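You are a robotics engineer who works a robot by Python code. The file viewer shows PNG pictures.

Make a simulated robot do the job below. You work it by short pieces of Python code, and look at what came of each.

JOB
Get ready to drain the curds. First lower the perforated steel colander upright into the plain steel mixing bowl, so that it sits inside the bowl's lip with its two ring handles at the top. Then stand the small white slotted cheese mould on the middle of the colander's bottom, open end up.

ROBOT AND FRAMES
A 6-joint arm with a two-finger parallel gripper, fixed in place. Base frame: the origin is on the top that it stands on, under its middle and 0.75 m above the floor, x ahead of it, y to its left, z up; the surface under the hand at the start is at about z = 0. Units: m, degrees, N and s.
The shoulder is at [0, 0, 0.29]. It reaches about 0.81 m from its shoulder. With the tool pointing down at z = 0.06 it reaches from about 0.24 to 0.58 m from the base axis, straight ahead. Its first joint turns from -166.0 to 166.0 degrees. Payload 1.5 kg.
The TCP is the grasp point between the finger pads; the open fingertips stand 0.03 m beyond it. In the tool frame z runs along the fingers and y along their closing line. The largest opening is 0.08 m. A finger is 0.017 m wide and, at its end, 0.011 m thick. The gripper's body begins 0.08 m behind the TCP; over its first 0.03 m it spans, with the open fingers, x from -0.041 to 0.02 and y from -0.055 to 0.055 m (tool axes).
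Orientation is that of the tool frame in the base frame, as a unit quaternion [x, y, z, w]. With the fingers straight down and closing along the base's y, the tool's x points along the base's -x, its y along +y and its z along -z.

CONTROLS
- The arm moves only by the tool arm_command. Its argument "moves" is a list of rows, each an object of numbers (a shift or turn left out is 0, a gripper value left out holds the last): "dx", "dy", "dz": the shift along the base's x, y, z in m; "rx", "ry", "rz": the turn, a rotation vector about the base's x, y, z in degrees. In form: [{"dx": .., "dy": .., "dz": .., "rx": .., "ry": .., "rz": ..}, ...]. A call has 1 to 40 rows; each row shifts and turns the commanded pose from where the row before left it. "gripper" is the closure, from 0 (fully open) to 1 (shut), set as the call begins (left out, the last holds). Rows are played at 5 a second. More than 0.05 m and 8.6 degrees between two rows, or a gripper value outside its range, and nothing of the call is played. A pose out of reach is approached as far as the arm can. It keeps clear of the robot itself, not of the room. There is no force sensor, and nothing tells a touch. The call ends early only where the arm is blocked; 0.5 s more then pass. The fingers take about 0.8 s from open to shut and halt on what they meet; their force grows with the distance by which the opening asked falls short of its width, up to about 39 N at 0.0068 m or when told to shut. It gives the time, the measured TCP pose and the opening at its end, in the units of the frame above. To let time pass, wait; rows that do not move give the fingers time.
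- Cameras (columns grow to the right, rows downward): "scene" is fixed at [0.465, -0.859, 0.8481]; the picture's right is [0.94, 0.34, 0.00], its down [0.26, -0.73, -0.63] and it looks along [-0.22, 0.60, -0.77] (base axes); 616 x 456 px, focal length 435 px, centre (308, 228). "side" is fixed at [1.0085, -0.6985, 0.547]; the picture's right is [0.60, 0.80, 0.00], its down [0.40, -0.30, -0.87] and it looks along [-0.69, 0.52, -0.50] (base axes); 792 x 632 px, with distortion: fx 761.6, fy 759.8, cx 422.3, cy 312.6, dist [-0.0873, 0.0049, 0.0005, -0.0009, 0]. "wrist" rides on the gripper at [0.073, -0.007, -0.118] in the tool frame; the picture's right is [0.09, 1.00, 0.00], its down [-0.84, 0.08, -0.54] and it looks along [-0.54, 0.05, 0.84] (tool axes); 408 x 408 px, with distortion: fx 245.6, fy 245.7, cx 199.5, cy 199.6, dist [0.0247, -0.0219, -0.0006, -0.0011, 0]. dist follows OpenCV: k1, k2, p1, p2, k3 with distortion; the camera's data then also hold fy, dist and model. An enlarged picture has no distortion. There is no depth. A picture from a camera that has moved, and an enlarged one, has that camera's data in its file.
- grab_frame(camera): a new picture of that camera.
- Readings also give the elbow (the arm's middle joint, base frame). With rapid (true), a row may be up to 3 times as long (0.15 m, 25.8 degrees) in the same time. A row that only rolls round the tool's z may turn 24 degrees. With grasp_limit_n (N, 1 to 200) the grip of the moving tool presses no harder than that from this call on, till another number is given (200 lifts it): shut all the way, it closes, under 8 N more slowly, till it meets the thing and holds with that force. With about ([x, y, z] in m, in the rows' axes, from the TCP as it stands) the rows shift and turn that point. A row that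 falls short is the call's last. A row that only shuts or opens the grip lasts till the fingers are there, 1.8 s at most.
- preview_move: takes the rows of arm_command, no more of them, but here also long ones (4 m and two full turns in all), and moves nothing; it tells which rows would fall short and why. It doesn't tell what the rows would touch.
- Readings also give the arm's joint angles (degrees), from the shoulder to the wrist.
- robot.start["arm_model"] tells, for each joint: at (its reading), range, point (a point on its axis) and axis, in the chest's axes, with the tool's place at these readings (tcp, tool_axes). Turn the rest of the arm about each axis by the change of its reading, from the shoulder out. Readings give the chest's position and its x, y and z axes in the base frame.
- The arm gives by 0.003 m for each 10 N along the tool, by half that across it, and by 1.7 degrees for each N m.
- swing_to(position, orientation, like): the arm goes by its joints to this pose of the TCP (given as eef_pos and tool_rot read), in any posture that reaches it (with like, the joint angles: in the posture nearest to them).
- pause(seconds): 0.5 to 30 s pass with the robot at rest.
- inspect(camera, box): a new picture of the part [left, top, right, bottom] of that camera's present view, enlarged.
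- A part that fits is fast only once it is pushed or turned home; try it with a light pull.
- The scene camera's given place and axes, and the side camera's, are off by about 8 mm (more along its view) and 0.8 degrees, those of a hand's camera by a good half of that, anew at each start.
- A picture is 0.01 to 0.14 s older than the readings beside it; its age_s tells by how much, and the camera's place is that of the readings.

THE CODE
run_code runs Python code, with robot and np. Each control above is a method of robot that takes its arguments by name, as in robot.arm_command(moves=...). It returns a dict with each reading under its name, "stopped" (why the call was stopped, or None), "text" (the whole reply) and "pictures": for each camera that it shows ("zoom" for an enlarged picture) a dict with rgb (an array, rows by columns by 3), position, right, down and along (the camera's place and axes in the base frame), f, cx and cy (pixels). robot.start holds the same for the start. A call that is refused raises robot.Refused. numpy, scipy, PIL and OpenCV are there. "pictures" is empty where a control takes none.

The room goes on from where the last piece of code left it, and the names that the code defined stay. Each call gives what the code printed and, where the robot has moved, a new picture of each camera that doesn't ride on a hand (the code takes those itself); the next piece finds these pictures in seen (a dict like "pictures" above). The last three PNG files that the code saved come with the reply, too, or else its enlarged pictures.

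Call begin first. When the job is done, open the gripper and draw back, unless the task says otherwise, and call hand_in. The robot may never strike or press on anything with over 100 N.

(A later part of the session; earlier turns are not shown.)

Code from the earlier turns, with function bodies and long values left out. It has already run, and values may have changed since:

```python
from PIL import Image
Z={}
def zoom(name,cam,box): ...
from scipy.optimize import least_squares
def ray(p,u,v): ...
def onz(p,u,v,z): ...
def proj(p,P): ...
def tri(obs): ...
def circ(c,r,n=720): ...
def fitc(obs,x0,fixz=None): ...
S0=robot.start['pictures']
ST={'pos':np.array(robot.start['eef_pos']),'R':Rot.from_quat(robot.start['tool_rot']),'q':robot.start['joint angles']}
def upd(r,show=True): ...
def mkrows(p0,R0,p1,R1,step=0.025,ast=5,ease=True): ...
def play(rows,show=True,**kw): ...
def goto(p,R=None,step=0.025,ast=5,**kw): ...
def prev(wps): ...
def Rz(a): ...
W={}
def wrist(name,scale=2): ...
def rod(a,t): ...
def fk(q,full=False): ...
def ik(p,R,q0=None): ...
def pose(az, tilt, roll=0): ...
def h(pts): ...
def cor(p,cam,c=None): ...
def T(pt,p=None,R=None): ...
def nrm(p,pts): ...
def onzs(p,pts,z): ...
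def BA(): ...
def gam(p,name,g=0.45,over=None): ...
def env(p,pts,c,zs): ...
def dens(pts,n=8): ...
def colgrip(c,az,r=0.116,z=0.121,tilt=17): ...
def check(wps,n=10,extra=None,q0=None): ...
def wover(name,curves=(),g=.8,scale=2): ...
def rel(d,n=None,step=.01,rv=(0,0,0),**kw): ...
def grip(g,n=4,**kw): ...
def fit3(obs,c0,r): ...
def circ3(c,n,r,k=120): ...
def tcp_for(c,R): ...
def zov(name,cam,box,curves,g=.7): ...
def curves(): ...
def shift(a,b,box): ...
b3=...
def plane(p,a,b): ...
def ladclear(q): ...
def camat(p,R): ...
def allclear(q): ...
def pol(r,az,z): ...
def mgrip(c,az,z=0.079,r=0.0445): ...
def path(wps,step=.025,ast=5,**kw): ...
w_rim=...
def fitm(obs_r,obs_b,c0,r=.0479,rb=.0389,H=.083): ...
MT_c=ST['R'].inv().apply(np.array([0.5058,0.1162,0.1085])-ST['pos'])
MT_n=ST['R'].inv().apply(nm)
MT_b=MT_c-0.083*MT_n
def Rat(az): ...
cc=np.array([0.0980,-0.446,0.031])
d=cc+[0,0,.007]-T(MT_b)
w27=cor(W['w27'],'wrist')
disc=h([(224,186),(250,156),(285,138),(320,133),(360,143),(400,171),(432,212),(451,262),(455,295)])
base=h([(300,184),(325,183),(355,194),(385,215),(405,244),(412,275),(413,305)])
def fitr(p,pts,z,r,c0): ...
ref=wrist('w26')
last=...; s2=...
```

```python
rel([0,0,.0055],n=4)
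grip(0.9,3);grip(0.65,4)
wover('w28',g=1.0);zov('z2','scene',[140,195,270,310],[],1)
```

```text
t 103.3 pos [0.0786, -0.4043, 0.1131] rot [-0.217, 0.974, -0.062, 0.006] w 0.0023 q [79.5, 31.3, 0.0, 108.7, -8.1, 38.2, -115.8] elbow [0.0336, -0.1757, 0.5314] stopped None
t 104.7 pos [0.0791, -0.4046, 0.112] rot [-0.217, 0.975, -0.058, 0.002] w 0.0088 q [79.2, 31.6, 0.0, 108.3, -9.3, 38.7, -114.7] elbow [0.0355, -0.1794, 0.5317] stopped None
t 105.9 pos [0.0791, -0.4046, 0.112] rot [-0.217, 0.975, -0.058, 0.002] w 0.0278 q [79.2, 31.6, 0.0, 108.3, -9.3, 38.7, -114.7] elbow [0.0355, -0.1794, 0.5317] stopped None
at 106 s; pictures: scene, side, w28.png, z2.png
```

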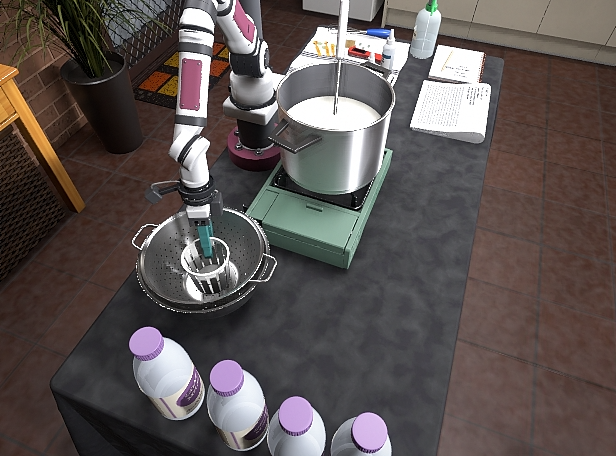

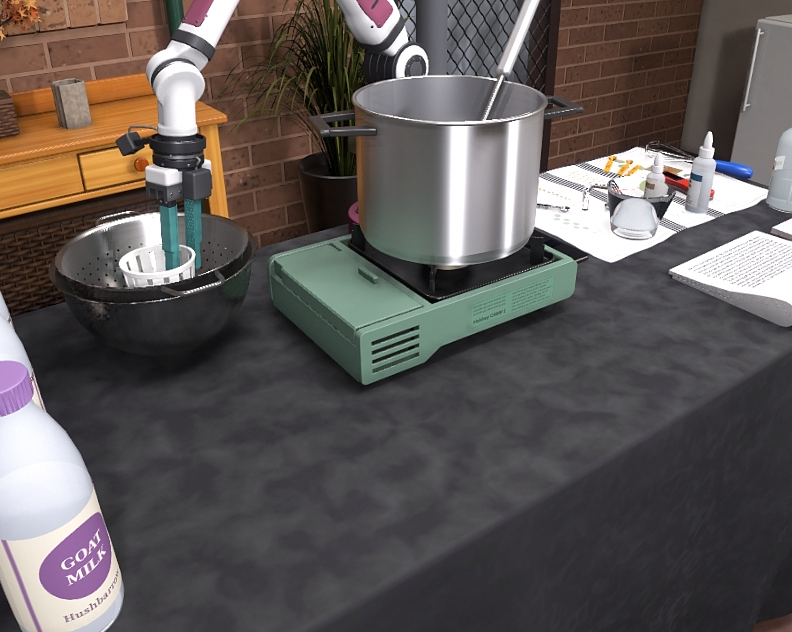

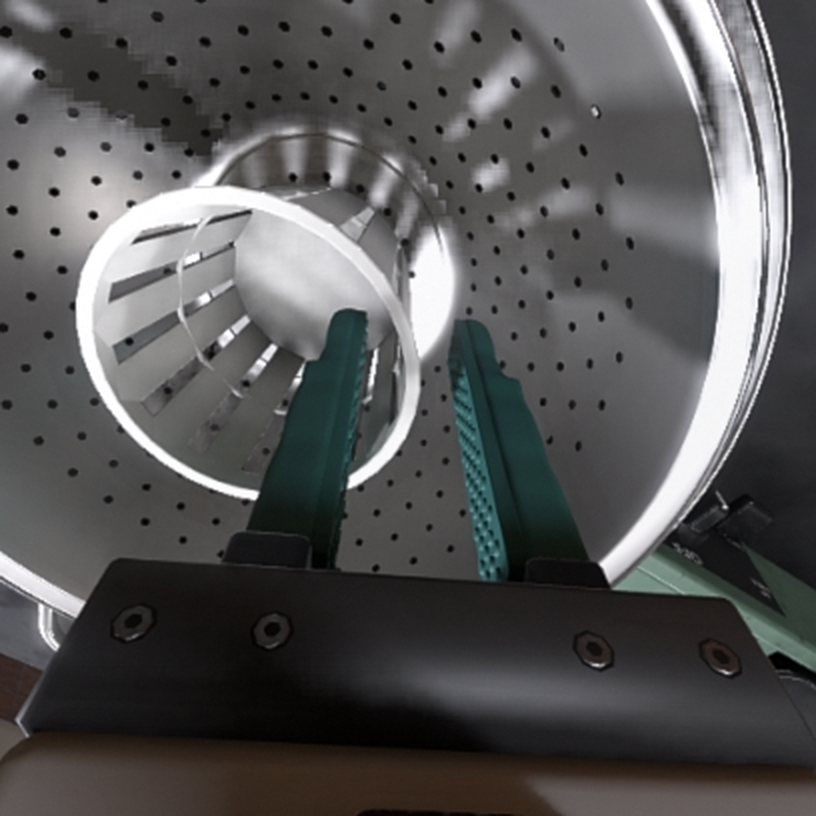

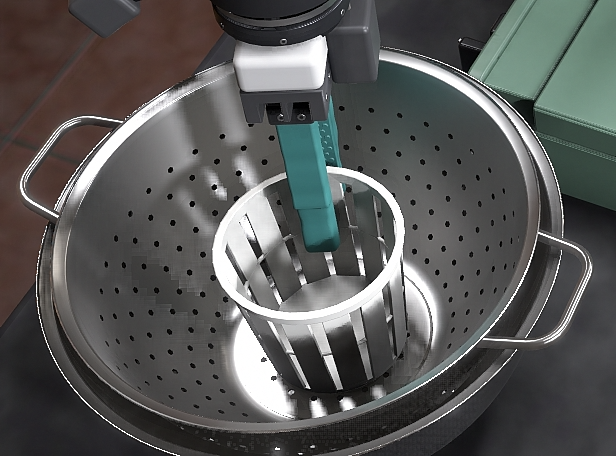

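```python
zt=ST['R'].apply([0,0,1])
rel(-0.06*zt,step=.008)
goto([0.075,-0.40,0.25],step=.018)
goto([0.11,-0.42,0.30],pose(-30,0),step=.018,gripper=0.0,grasp_limit_n=200)
upd(robot.pause(seconds=3))
wover('w29',g=1.0);zov('z1','side',[30,170,280,370],[]);zov('z2','scene',[110,180,290,325],[],1)
```

```text
t 107.9 pos [0.0771, -0.3993, 0.1716] rot [-0.217, 0.975, -0.058, 0.002] w 0.0278 q [79.3, 23.5, 0.0, 107.0, -12.5, 49.8, -117.8] elbow [0.0284, -0.1449, 0.5503] stopped None
t 109.9 pos [0.075, -0.3999, 0.2476] rot [-0.217, 0.975, -0.058, 0.002] w 0.0278 q [79.6, 16.7, 0.0, 99.3, -17.9, 67.2, -123.3] elbow [0.0198, -0.1161, 0.5697] stopped None
t 113.4 pos [0.1098, -0.4177, 0.3015] rot [0.258, 0.966, -0.002, 0.002] w 0.0802 q [75.4, 24.1, 0.0, 77.1, -27.9, 93.7, -73.6] elbow [0.0386, -0.143, 0.5529] stopped None
t 116.4 pos [0.1097, -0.4178, 0.3016] rot [0.257, 0.966, -0.002, 0.002] w 0.0802 q [75.4, 24.1, 0.0, 77.0, -28.0, 93.7, -73.7] elbow [0.0386, -0.143, 0.5529] stopped None
at 116 s; pictures: scene, side, w29.png, z1.png, z2.png
```

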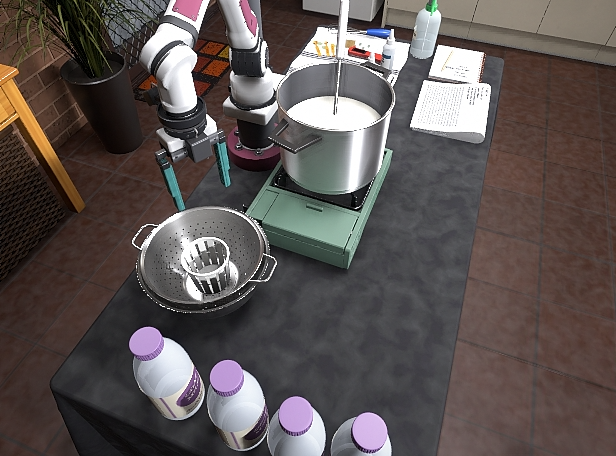

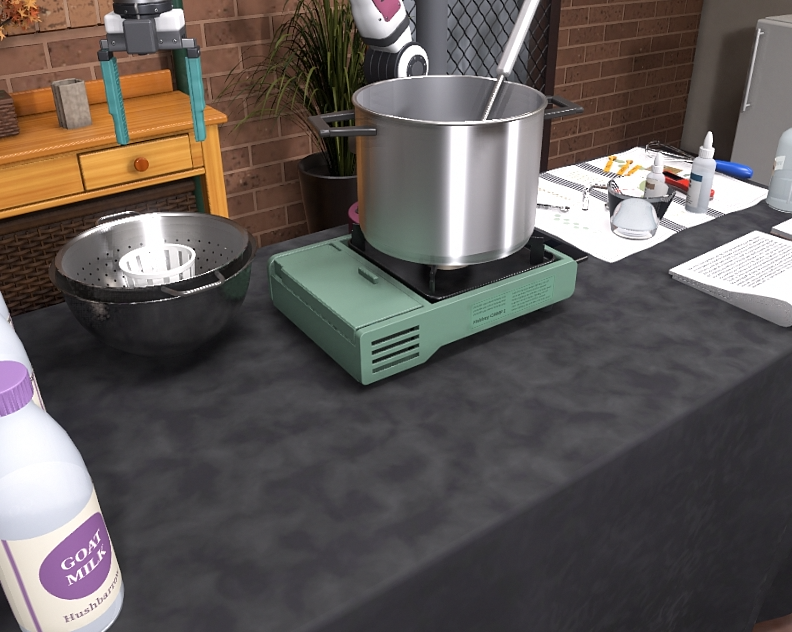

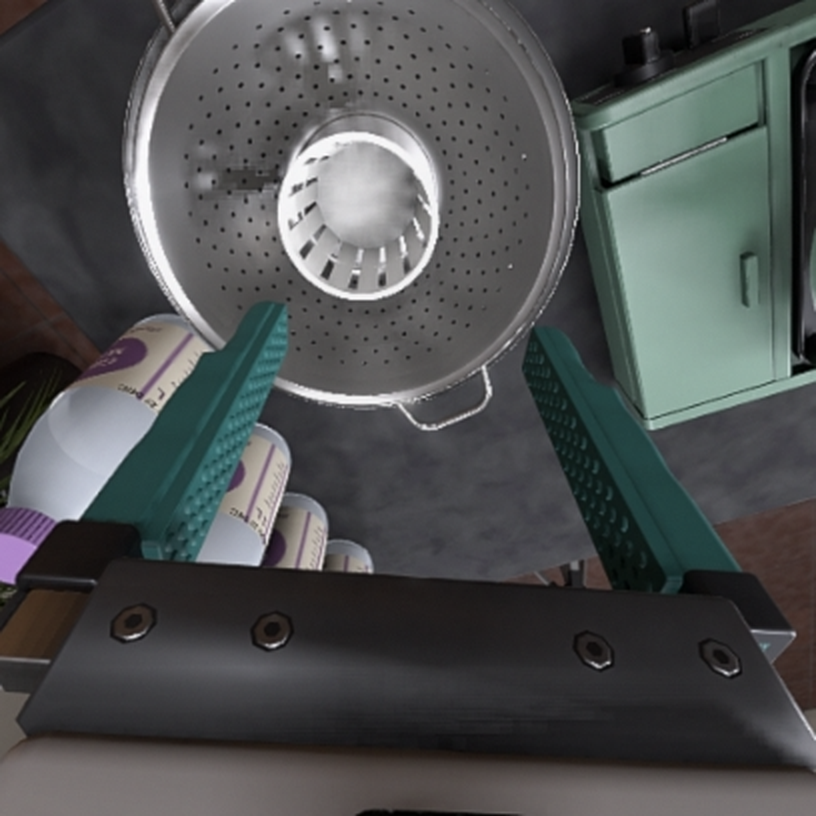

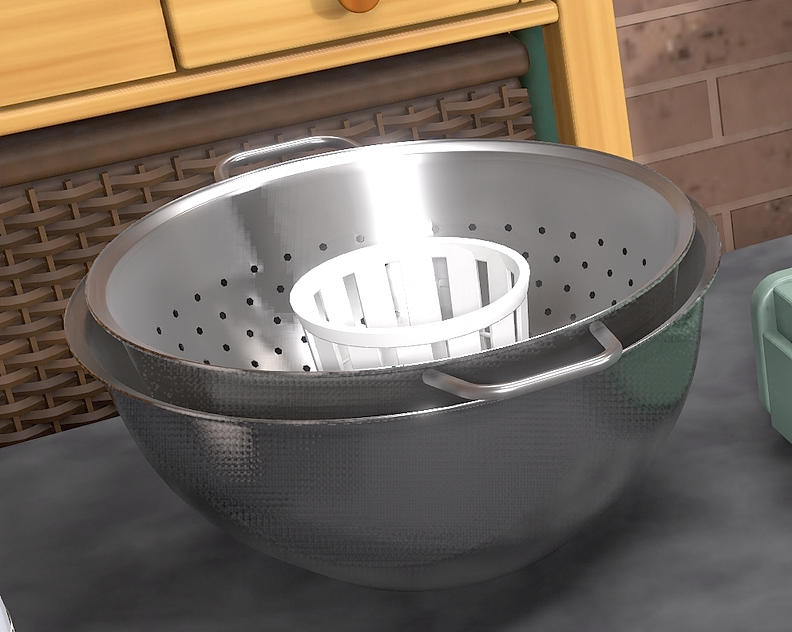

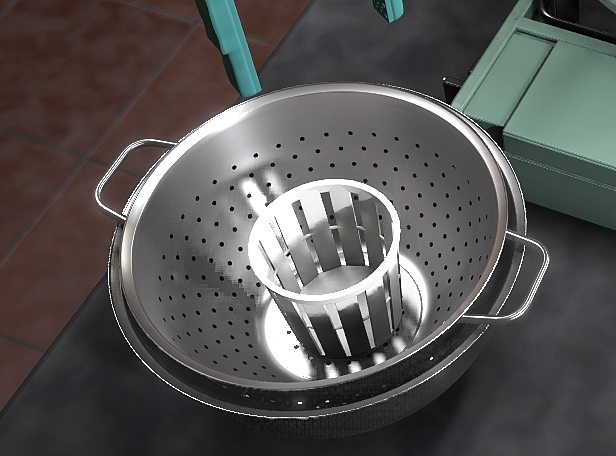

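```python
a,b=cor(Z['z1'],'side'),cor(Z['z2'],'scene')
print('colander');cf,nf=fit3([(a,[(85,293),(110,242),(180,196),(280,160),(400,141),(480,139),(580,147),(660,174),(695,222),(675,266),(610,307),(520,344),(420,365),(320,373),(220,368),(140,350),(100,325)]),
 (b,[(120,255),(135,200),(180,141),(250,97),(335,82),(410,91),(470,126),(501,172),(508,220),(490,277),(440,335),(370,376),(295,391),(210,377),(150,333),(128,295)])],[.1,-.45,.135],.1195)
print('mould');mf,nmf=fit3([(a,[(290,298),(310,270),(370,247),(440,237),(500,245),(530,270),(510,298),(460,321),(390,335),(330,330)]),
 (b,[(247,245),(262,210),(295,187),(335,179),(375,190),(400,225),(390,265),(360,290),(315,302),(270,287)])],[.1,-.45,.115],.0479)
print('offset mm',((mf-cf)[:2]*1000).round(1),'colander vs bowl',((cf-b3)*1000).round(1))
goto([0.08,-0.35,0.35],pose(-10,0),step=.02)
ims=[]
for c in ('scene','side'):
    p=robot.grab_frame(camera=c)['pictures'][c]
    d=np.abs(p['rgb'].astype(float)-S0[c]['rgb']).mean(2)
    Image.fromarray(np.clip(d*3,0,255).astype(np.uint8)).save('d_'+c+'.png')
```

```text
colander
centre [ 0.0981 -0.4461  0.1345] normal [-0.0176  0.0105  0.9998] tilt 1.2 maxres 0.0019
mould
centre [ 0.0991 -0.4448  0.1156] normal [-1.680e-02  6.000e-04  9.999e-01] tilt 1.0 maxres 0.0011
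offset mm [1.  1.3] colander vs bowl [ 0.3 -0.  12. ]
t 118.3 pos [0.0794, -0.3499, 0.3498] rot [0.089, 0.996, -0.001, 0.001] w 0.0802 q [77.2, 9.1, 0.0, 88.4, -30.3, 99.0, -97.3] elbow [0.0153, -0.0744, 0.5821] stopped None
at 118 s; pictures: scene, side, d_scene.png, d_side.png
```

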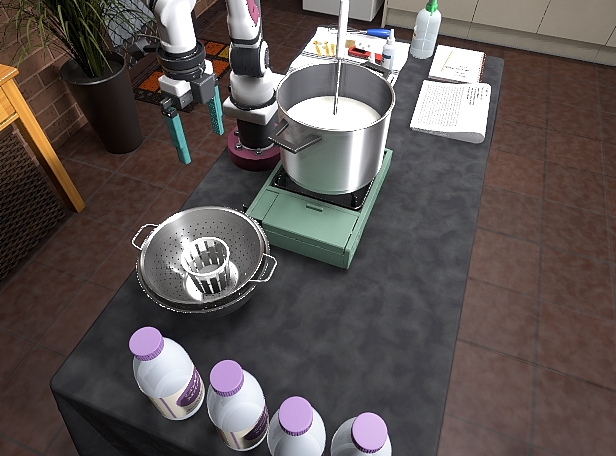

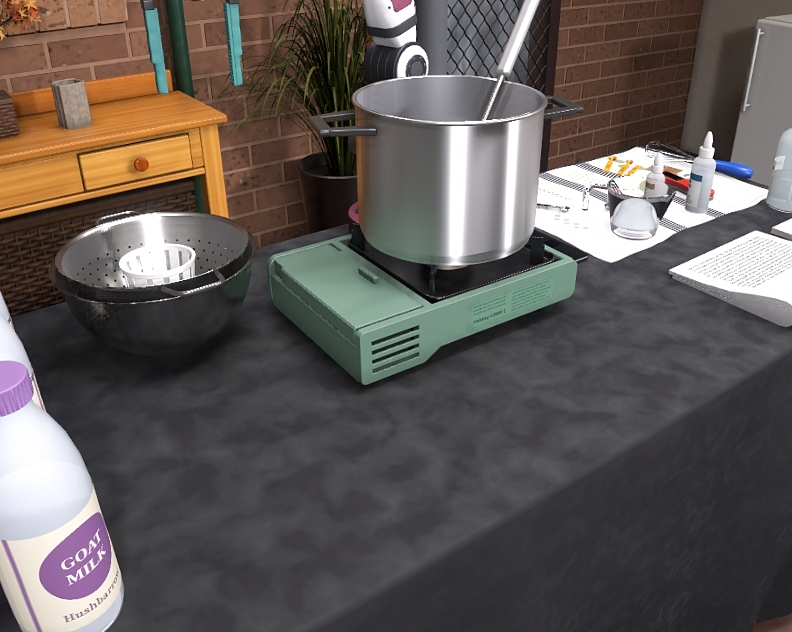

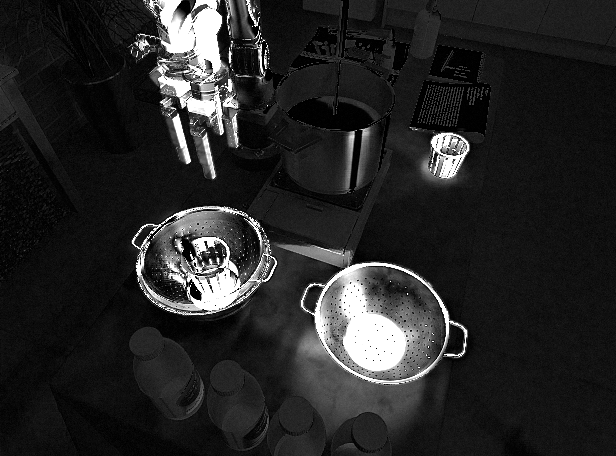

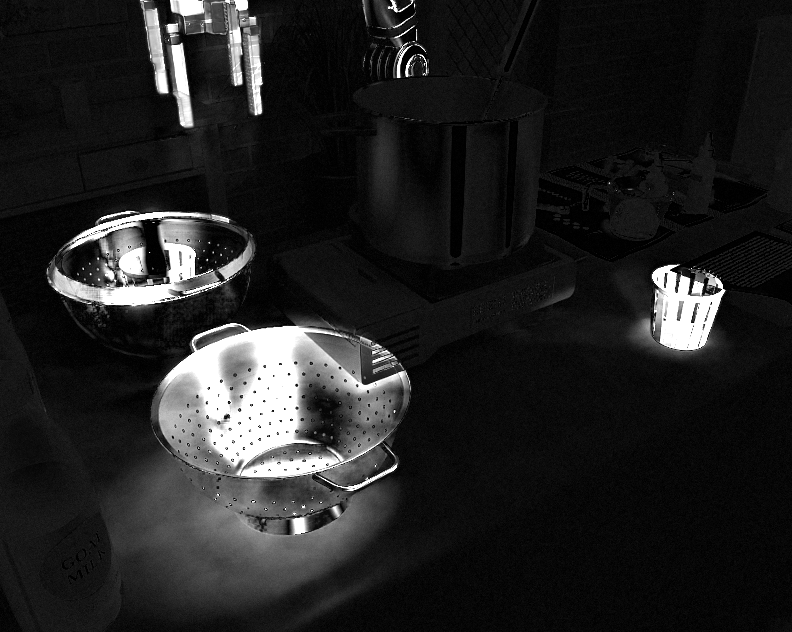

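Request:
hand_in()

```text
Handed in.
```

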